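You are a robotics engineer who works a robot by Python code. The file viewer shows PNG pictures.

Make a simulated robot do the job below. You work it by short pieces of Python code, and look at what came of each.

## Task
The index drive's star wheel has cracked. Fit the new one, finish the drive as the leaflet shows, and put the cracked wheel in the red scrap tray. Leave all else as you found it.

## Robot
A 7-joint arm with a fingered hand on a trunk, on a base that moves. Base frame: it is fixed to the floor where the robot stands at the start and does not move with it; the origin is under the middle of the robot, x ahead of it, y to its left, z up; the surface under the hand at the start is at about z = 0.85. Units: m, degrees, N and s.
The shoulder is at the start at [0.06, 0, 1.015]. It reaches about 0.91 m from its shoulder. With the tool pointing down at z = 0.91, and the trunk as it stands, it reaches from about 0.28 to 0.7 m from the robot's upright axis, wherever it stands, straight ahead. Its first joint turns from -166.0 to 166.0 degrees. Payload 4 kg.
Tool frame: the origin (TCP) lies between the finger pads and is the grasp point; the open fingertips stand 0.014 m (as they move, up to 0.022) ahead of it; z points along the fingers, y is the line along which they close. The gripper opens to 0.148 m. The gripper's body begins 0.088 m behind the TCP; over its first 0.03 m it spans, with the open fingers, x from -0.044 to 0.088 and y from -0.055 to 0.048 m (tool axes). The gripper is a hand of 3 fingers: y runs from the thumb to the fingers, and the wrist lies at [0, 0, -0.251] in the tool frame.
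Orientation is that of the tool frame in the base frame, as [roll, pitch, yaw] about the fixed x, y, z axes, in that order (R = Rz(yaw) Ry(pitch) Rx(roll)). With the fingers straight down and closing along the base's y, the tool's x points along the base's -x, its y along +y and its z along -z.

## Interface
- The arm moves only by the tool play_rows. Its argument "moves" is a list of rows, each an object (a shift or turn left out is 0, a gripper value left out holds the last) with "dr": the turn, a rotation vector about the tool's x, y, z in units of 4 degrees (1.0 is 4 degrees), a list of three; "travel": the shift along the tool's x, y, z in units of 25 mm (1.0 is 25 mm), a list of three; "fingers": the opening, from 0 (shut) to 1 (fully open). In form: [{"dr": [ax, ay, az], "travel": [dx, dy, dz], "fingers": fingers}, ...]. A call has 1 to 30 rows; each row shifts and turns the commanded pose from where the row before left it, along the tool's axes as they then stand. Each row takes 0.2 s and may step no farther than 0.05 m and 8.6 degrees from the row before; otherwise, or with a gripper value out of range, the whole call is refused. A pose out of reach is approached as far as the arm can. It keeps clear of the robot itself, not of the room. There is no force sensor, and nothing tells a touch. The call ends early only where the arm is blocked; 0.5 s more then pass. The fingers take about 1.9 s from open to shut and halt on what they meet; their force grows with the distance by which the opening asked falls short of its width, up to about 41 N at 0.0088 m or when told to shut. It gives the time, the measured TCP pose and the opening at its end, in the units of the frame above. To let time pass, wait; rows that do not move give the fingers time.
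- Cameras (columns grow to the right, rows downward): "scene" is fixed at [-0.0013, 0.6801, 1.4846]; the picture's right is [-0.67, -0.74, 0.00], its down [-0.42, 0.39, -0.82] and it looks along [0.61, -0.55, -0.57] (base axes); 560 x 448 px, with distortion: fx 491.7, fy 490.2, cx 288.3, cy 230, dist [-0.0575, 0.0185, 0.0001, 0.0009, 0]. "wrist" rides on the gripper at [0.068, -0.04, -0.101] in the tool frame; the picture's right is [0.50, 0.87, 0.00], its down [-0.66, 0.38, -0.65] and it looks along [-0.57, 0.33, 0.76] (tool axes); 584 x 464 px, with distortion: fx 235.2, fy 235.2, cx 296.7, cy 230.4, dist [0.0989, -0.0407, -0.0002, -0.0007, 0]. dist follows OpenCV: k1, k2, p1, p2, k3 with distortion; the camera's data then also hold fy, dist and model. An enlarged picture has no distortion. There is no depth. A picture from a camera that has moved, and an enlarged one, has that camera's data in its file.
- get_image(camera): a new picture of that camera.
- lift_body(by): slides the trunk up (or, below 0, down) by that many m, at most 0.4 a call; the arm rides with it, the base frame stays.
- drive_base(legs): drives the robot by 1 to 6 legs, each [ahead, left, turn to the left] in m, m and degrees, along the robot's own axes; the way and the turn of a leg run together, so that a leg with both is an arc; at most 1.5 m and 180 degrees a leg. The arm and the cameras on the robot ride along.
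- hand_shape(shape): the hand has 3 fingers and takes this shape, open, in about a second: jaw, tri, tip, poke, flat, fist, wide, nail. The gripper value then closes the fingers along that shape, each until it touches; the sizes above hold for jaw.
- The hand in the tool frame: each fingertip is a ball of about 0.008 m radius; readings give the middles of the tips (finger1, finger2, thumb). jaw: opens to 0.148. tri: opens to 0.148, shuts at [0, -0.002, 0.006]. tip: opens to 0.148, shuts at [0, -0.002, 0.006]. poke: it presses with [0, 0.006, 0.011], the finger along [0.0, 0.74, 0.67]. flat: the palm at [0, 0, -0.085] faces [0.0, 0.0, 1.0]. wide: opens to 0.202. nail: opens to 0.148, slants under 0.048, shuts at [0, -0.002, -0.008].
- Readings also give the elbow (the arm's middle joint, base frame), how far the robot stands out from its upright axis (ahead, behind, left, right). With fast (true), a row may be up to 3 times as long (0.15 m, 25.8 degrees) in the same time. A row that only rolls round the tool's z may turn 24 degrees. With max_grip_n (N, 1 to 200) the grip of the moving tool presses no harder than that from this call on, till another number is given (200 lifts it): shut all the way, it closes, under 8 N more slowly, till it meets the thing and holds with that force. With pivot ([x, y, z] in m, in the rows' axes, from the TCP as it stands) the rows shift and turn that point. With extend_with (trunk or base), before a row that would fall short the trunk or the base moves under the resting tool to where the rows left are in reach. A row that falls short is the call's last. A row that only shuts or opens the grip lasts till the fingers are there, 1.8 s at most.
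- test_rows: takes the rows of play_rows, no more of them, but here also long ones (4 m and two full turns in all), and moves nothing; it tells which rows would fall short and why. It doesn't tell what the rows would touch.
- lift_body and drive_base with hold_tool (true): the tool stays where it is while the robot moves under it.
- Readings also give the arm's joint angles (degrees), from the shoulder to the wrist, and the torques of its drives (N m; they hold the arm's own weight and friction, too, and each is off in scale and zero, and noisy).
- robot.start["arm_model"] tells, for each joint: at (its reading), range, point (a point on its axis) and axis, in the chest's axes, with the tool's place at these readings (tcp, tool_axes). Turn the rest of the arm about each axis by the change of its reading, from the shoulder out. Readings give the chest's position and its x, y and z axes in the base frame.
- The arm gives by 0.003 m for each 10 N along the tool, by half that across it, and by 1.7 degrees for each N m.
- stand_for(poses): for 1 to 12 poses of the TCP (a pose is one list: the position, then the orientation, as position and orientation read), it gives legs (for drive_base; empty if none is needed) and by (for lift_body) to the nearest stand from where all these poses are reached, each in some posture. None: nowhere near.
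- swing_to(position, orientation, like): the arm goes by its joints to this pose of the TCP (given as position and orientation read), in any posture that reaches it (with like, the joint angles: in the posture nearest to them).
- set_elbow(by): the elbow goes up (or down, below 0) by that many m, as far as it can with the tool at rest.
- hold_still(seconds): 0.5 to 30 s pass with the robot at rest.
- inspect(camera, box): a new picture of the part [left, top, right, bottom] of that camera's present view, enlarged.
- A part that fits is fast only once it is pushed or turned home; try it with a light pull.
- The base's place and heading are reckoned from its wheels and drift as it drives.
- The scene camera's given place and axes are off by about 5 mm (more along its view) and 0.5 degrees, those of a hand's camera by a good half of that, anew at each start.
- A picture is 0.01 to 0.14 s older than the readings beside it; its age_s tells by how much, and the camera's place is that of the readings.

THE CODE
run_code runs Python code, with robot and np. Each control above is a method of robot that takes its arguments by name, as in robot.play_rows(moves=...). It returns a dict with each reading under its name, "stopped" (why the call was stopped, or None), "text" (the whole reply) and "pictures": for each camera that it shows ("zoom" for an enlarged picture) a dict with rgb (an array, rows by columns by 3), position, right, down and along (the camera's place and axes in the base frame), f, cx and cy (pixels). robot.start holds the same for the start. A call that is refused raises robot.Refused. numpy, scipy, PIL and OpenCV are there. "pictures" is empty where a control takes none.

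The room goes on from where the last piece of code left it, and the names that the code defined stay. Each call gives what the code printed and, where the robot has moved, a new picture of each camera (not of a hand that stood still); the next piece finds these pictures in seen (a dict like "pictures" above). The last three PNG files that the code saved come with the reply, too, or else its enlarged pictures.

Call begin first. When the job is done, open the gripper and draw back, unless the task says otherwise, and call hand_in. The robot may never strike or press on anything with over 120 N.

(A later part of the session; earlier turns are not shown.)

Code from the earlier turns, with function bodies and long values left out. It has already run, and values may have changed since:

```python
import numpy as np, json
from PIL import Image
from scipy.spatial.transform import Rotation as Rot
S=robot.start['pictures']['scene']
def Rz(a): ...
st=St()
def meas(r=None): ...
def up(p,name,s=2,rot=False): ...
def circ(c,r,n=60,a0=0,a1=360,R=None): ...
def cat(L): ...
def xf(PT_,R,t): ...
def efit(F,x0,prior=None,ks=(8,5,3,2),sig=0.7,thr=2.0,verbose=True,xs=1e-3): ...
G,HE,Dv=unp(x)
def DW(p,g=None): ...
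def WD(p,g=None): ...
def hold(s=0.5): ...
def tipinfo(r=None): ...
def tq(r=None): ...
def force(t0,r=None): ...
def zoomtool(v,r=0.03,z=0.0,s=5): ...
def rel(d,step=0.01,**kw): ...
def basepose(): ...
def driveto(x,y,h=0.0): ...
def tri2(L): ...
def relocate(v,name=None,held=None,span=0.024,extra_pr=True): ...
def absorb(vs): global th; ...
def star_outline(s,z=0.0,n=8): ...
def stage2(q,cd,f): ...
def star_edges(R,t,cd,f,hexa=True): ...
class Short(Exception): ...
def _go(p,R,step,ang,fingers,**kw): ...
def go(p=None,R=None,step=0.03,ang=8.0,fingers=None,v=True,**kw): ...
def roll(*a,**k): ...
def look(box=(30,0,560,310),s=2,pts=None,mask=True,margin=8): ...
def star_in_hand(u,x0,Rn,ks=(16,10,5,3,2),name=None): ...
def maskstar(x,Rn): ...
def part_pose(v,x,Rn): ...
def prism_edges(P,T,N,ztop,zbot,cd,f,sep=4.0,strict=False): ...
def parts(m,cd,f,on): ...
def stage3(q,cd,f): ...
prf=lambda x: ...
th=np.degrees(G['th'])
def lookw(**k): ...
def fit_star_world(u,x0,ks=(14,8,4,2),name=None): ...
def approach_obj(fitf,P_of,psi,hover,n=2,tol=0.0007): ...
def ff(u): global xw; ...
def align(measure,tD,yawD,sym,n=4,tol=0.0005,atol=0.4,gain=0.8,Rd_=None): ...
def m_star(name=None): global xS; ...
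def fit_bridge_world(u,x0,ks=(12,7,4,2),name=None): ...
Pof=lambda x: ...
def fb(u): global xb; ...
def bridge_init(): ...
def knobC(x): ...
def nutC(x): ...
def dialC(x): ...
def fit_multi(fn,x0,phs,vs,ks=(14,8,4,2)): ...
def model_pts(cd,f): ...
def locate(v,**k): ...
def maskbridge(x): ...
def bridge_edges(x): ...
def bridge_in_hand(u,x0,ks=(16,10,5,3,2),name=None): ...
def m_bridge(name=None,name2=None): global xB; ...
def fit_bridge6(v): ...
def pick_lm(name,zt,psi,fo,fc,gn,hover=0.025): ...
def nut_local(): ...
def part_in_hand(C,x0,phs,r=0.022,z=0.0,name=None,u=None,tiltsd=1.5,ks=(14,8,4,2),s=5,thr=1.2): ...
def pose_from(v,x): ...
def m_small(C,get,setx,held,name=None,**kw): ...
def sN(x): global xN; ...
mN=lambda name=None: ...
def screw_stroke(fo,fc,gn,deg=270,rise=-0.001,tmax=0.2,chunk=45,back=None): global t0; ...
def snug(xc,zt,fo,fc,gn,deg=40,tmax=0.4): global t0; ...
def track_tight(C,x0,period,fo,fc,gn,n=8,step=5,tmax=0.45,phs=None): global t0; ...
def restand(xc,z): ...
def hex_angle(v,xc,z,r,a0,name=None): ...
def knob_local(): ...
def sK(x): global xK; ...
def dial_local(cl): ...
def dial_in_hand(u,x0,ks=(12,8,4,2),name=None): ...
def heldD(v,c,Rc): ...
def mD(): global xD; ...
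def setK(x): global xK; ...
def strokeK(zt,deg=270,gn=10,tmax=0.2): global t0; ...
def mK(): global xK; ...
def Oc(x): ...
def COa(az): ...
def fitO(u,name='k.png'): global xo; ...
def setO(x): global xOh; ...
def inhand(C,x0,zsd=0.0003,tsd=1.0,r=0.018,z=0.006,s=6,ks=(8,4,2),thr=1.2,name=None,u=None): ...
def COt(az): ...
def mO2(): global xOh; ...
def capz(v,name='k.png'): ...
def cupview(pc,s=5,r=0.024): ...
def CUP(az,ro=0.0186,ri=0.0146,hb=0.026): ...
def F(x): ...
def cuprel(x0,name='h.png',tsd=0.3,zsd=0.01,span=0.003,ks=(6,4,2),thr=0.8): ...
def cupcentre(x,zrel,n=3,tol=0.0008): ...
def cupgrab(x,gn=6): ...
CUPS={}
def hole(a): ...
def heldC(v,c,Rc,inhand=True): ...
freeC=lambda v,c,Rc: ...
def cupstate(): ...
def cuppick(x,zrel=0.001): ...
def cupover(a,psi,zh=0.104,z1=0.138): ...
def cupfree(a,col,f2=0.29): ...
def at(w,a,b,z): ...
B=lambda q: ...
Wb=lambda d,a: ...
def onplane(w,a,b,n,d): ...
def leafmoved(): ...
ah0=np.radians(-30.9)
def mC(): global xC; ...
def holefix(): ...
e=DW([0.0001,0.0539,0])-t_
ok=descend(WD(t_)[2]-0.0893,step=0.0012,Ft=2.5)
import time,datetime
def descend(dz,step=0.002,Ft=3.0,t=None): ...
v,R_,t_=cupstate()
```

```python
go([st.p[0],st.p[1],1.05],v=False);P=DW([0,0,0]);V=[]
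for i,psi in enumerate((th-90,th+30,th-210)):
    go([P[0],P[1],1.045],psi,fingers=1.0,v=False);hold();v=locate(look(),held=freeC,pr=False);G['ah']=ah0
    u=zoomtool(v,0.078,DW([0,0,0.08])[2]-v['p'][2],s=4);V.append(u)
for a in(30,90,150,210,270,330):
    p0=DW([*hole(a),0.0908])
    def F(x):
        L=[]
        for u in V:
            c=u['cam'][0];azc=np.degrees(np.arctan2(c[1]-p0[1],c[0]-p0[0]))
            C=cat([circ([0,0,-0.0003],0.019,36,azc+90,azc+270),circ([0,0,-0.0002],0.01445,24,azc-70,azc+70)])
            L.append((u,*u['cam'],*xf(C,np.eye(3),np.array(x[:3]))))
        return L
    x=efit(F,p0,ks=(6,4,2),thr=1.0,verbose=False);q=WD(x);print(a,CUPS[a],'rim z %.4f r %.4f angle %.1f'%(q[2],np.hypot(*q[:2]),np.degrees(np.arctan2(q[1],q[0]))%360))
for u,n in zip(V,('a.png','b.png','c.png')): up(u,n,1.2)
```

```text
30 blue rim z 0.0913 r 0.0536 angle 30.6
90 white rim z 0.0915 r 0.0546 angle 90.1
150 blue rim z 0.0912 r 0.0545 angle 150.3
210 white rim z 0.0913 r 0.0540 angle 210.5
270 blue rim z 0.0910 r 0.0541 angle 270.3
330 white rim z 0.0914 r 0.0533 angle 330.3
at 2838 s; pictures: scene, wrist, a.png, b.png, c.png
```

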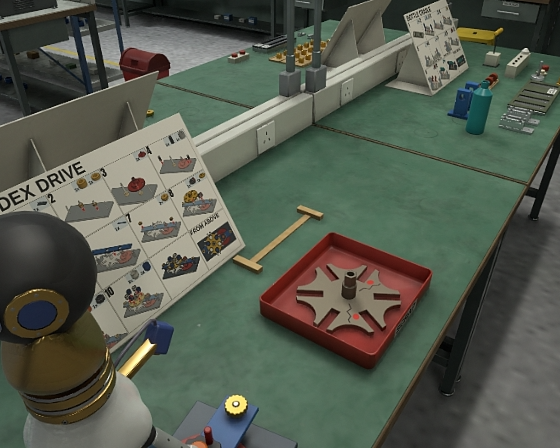

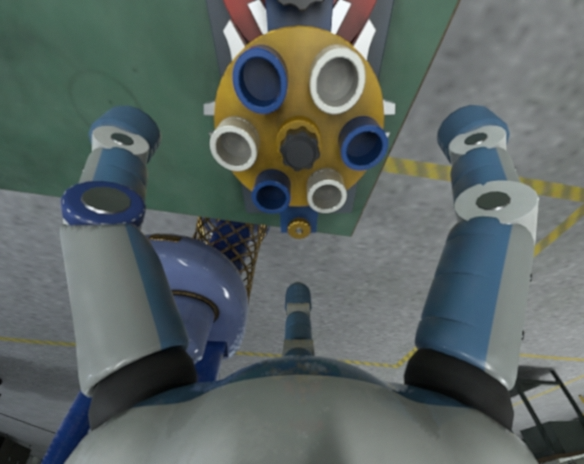

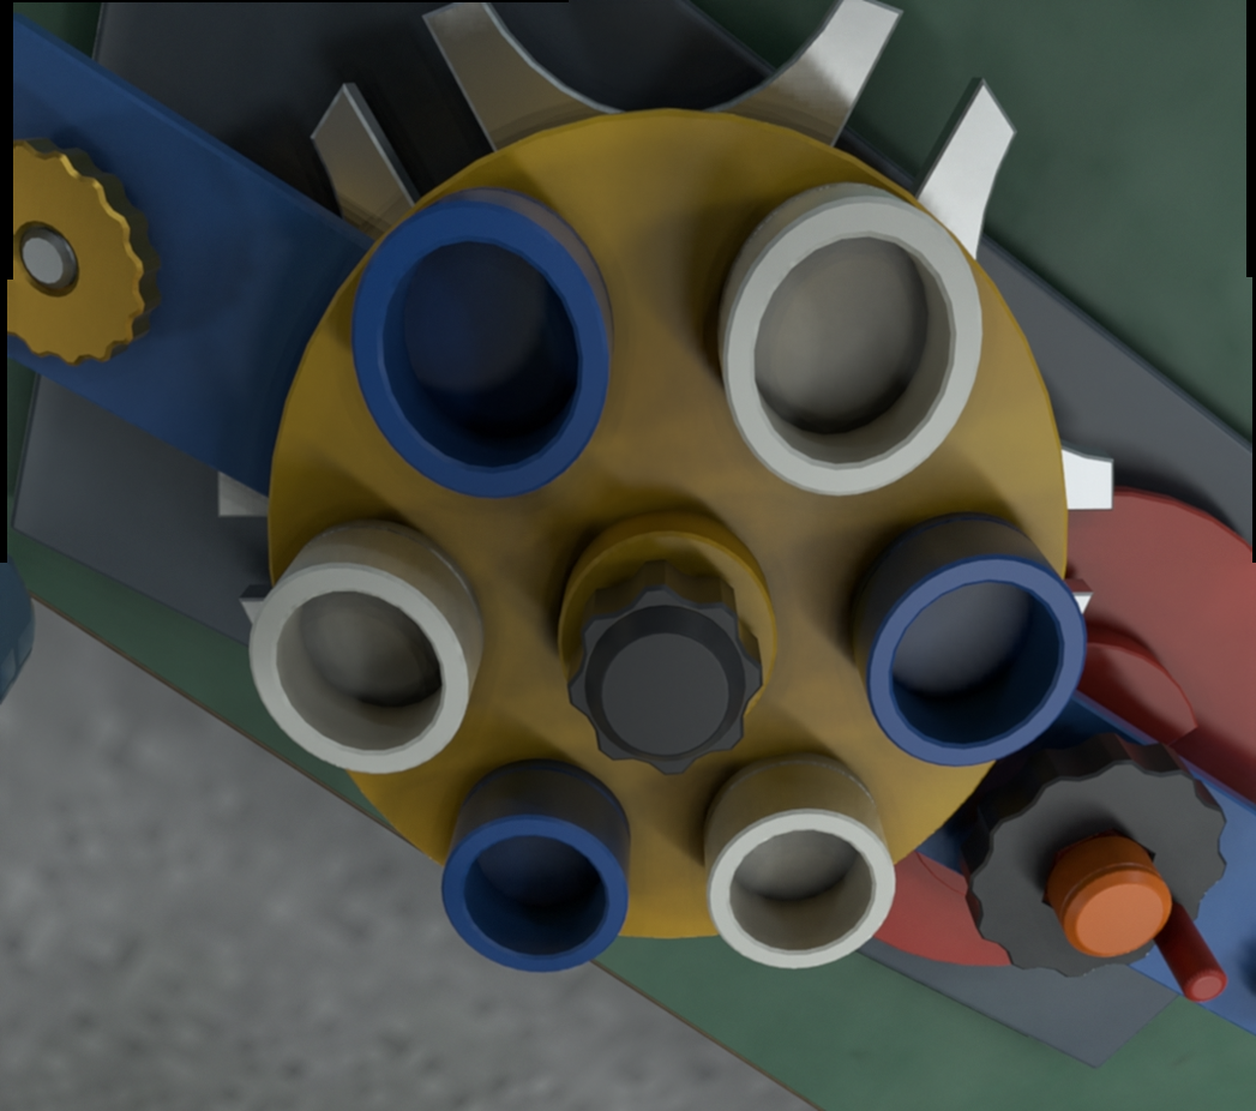

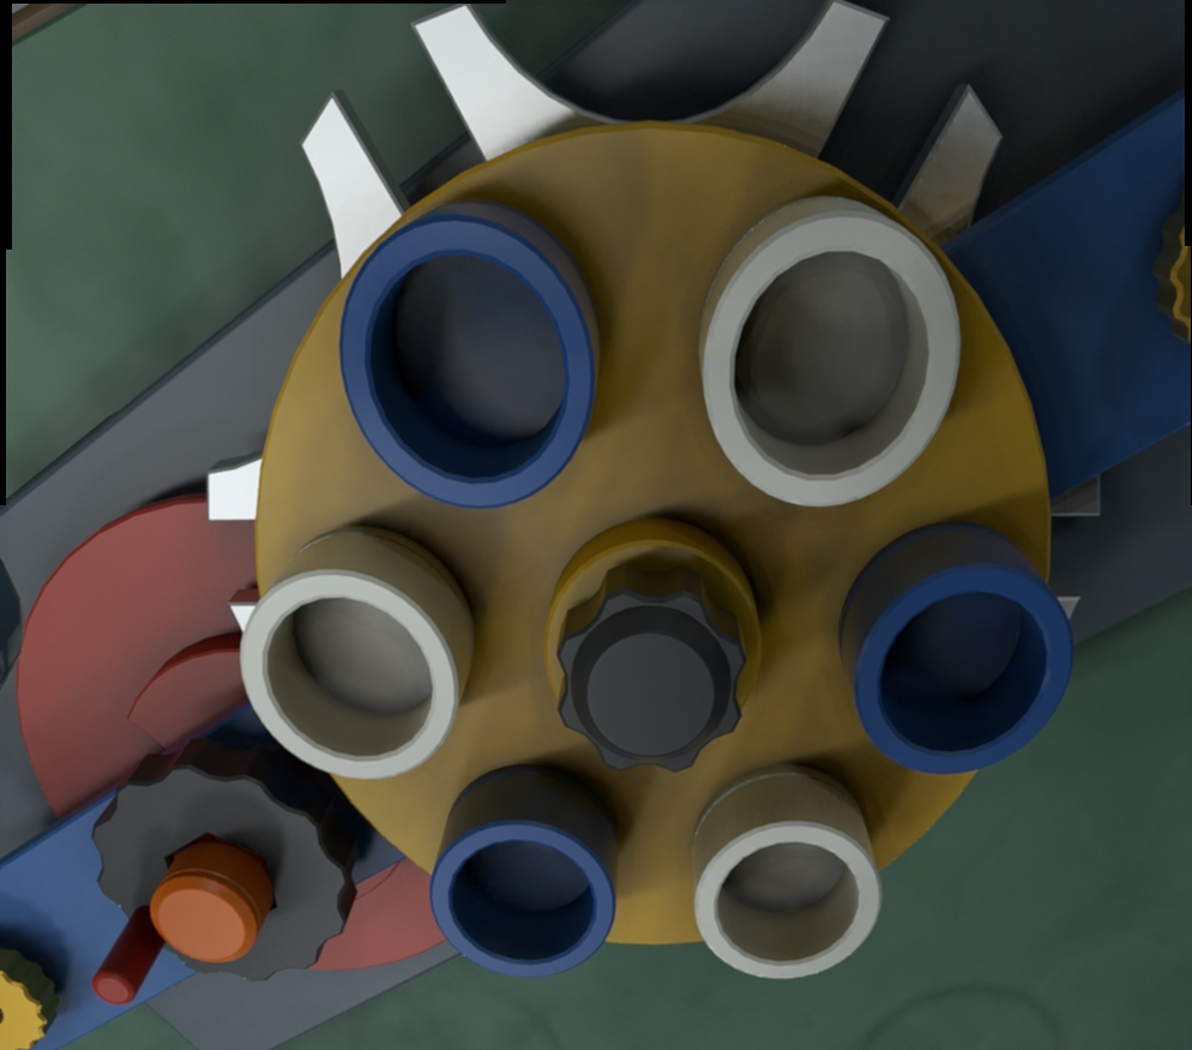

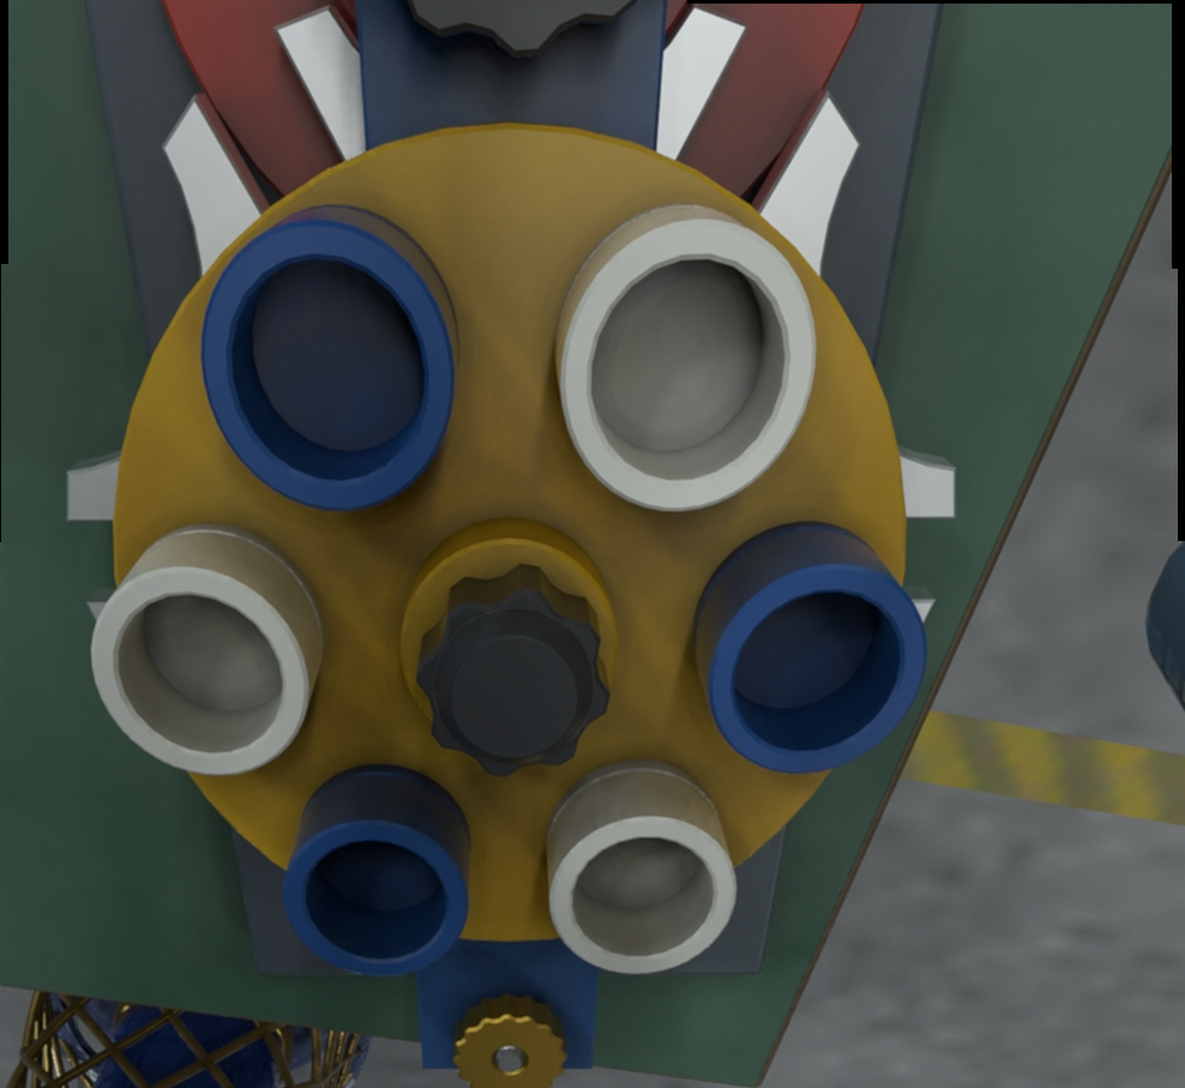

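```python
go([st.p[0],st.p[1],1.08],v=False)
Pv=DW([0.04,0.17,0]);go([Pv[0],Pv[1],1.08],th-120,v=False)   # camera on the +y' side, looking to -y'
azv=th-90;ax=Rz(azv)@[0,-1,0];Rs=st.R.copy()
go([Pv[0],Pv[1],1.02],Rot.from_rotvec(np.radians(12)*ax).as_matrix()@Rs,step=0.015,ang=4,v=False);hold()
z=robot.inspect(camera='wrist',box=[130,80,470,330])['pictures']['zoom'];up(z,'a.png',2,rot=True)
go([Pv[0],Pv[1],1.09],Rs,step=0.015,ang=4,v=False)
go([*Wb(0.60,0.74),1.13],-106,v=False);hold()
z=robot.inspect(camera='scene',box=[100,205,250,325])['pictures']['zoom'];up(z,'b.png',2)
s=robot.get_image(camera='scene')['pictures']['scene']
Image.fromarray(np.hstack([S['rgb'],s['rgb']])).resize((1680,672),Image.BICUBIC).save('c.png')
```

```text
at 2848 s; pictures: scene, wrist, a.png, b.png, c.png
```

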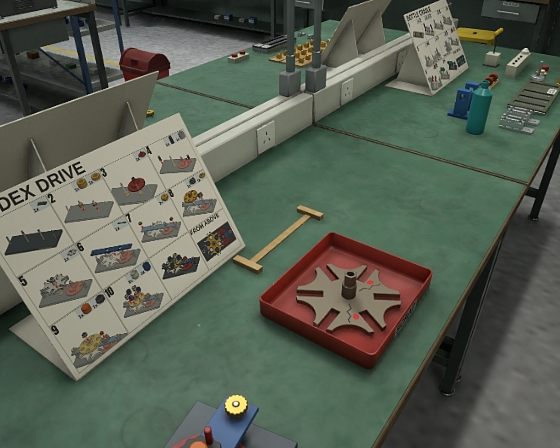

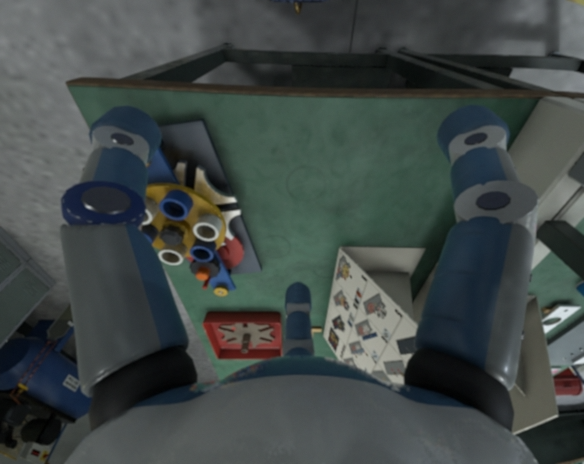

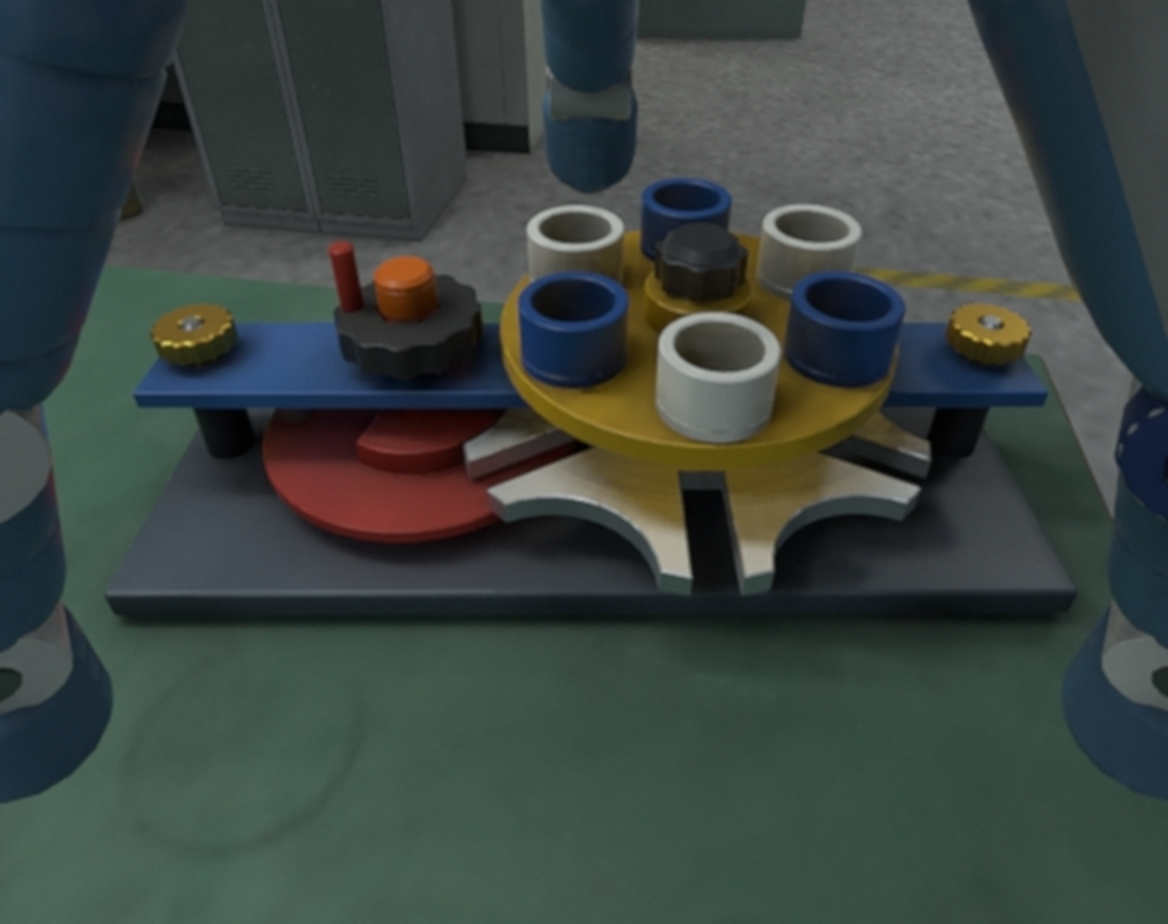

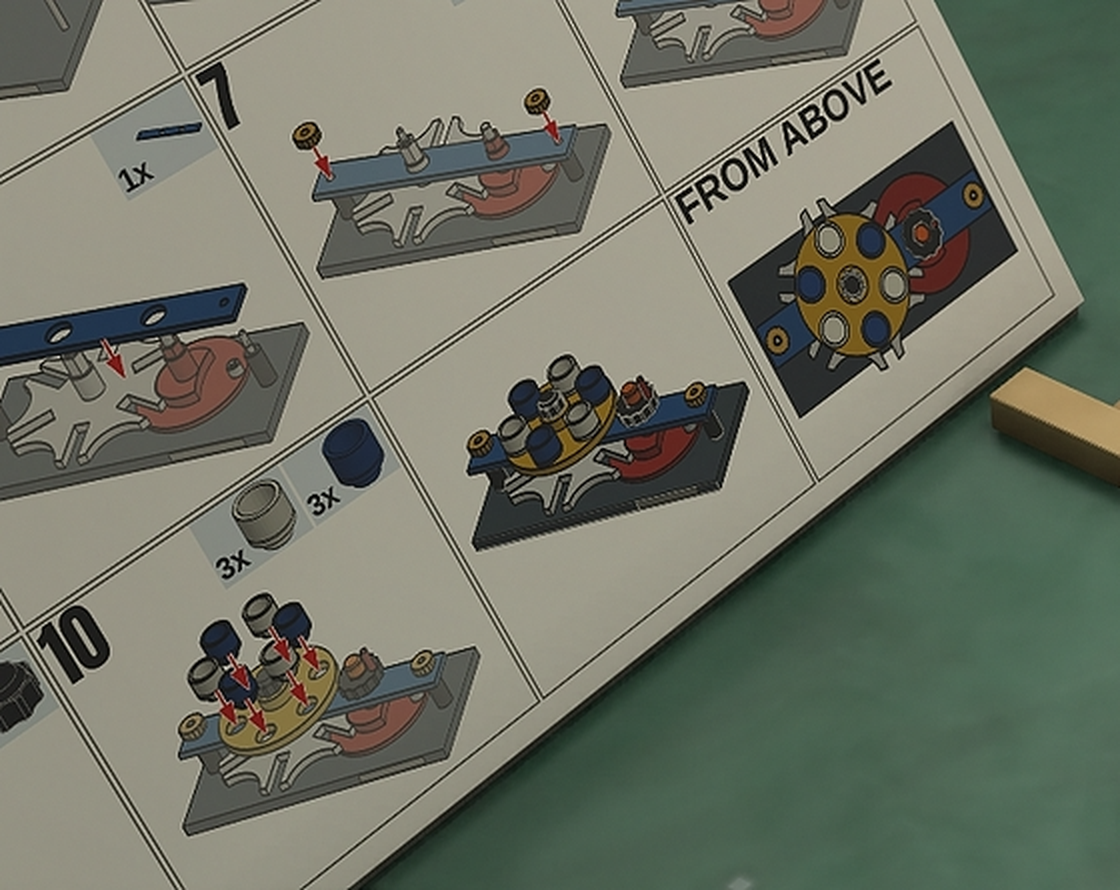

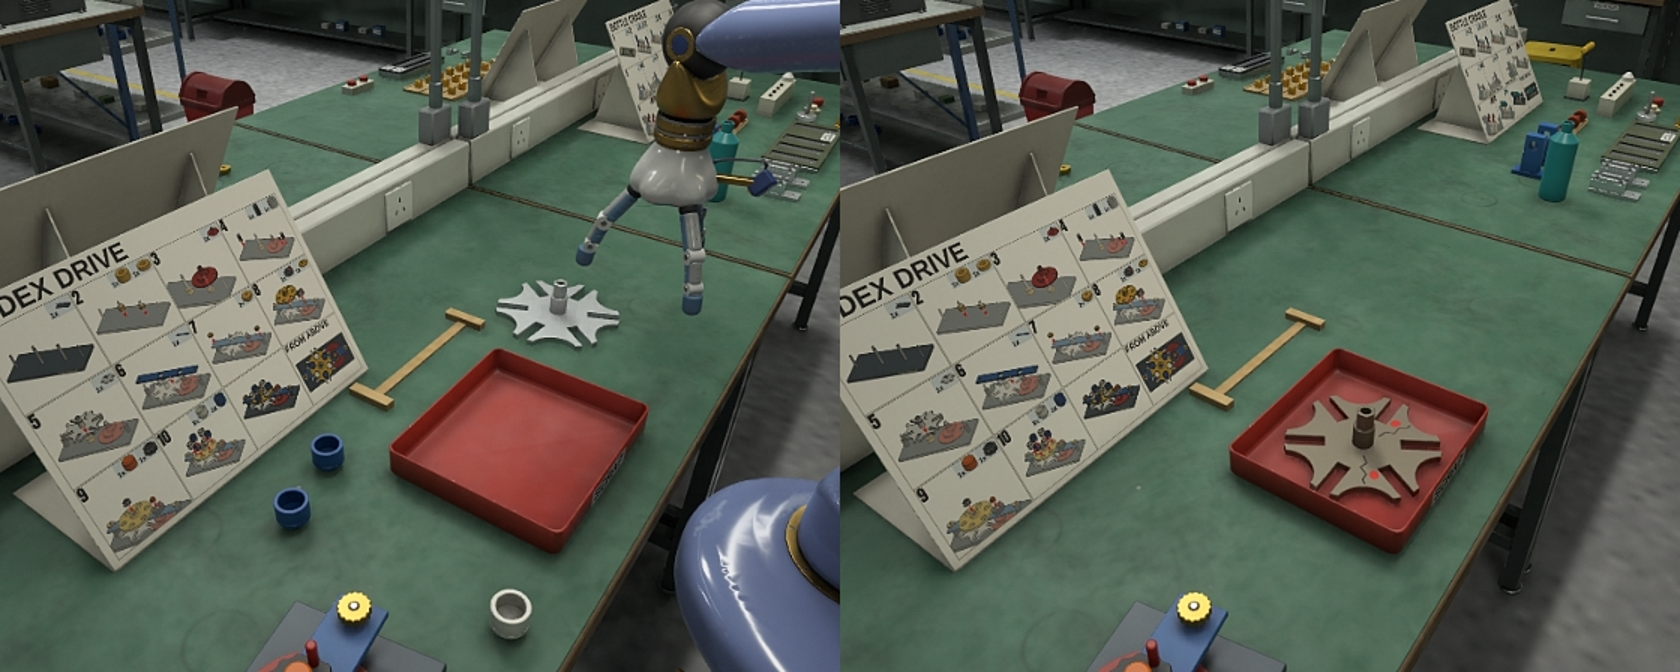

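Request:
hand_in()

```text
Handed in.
```

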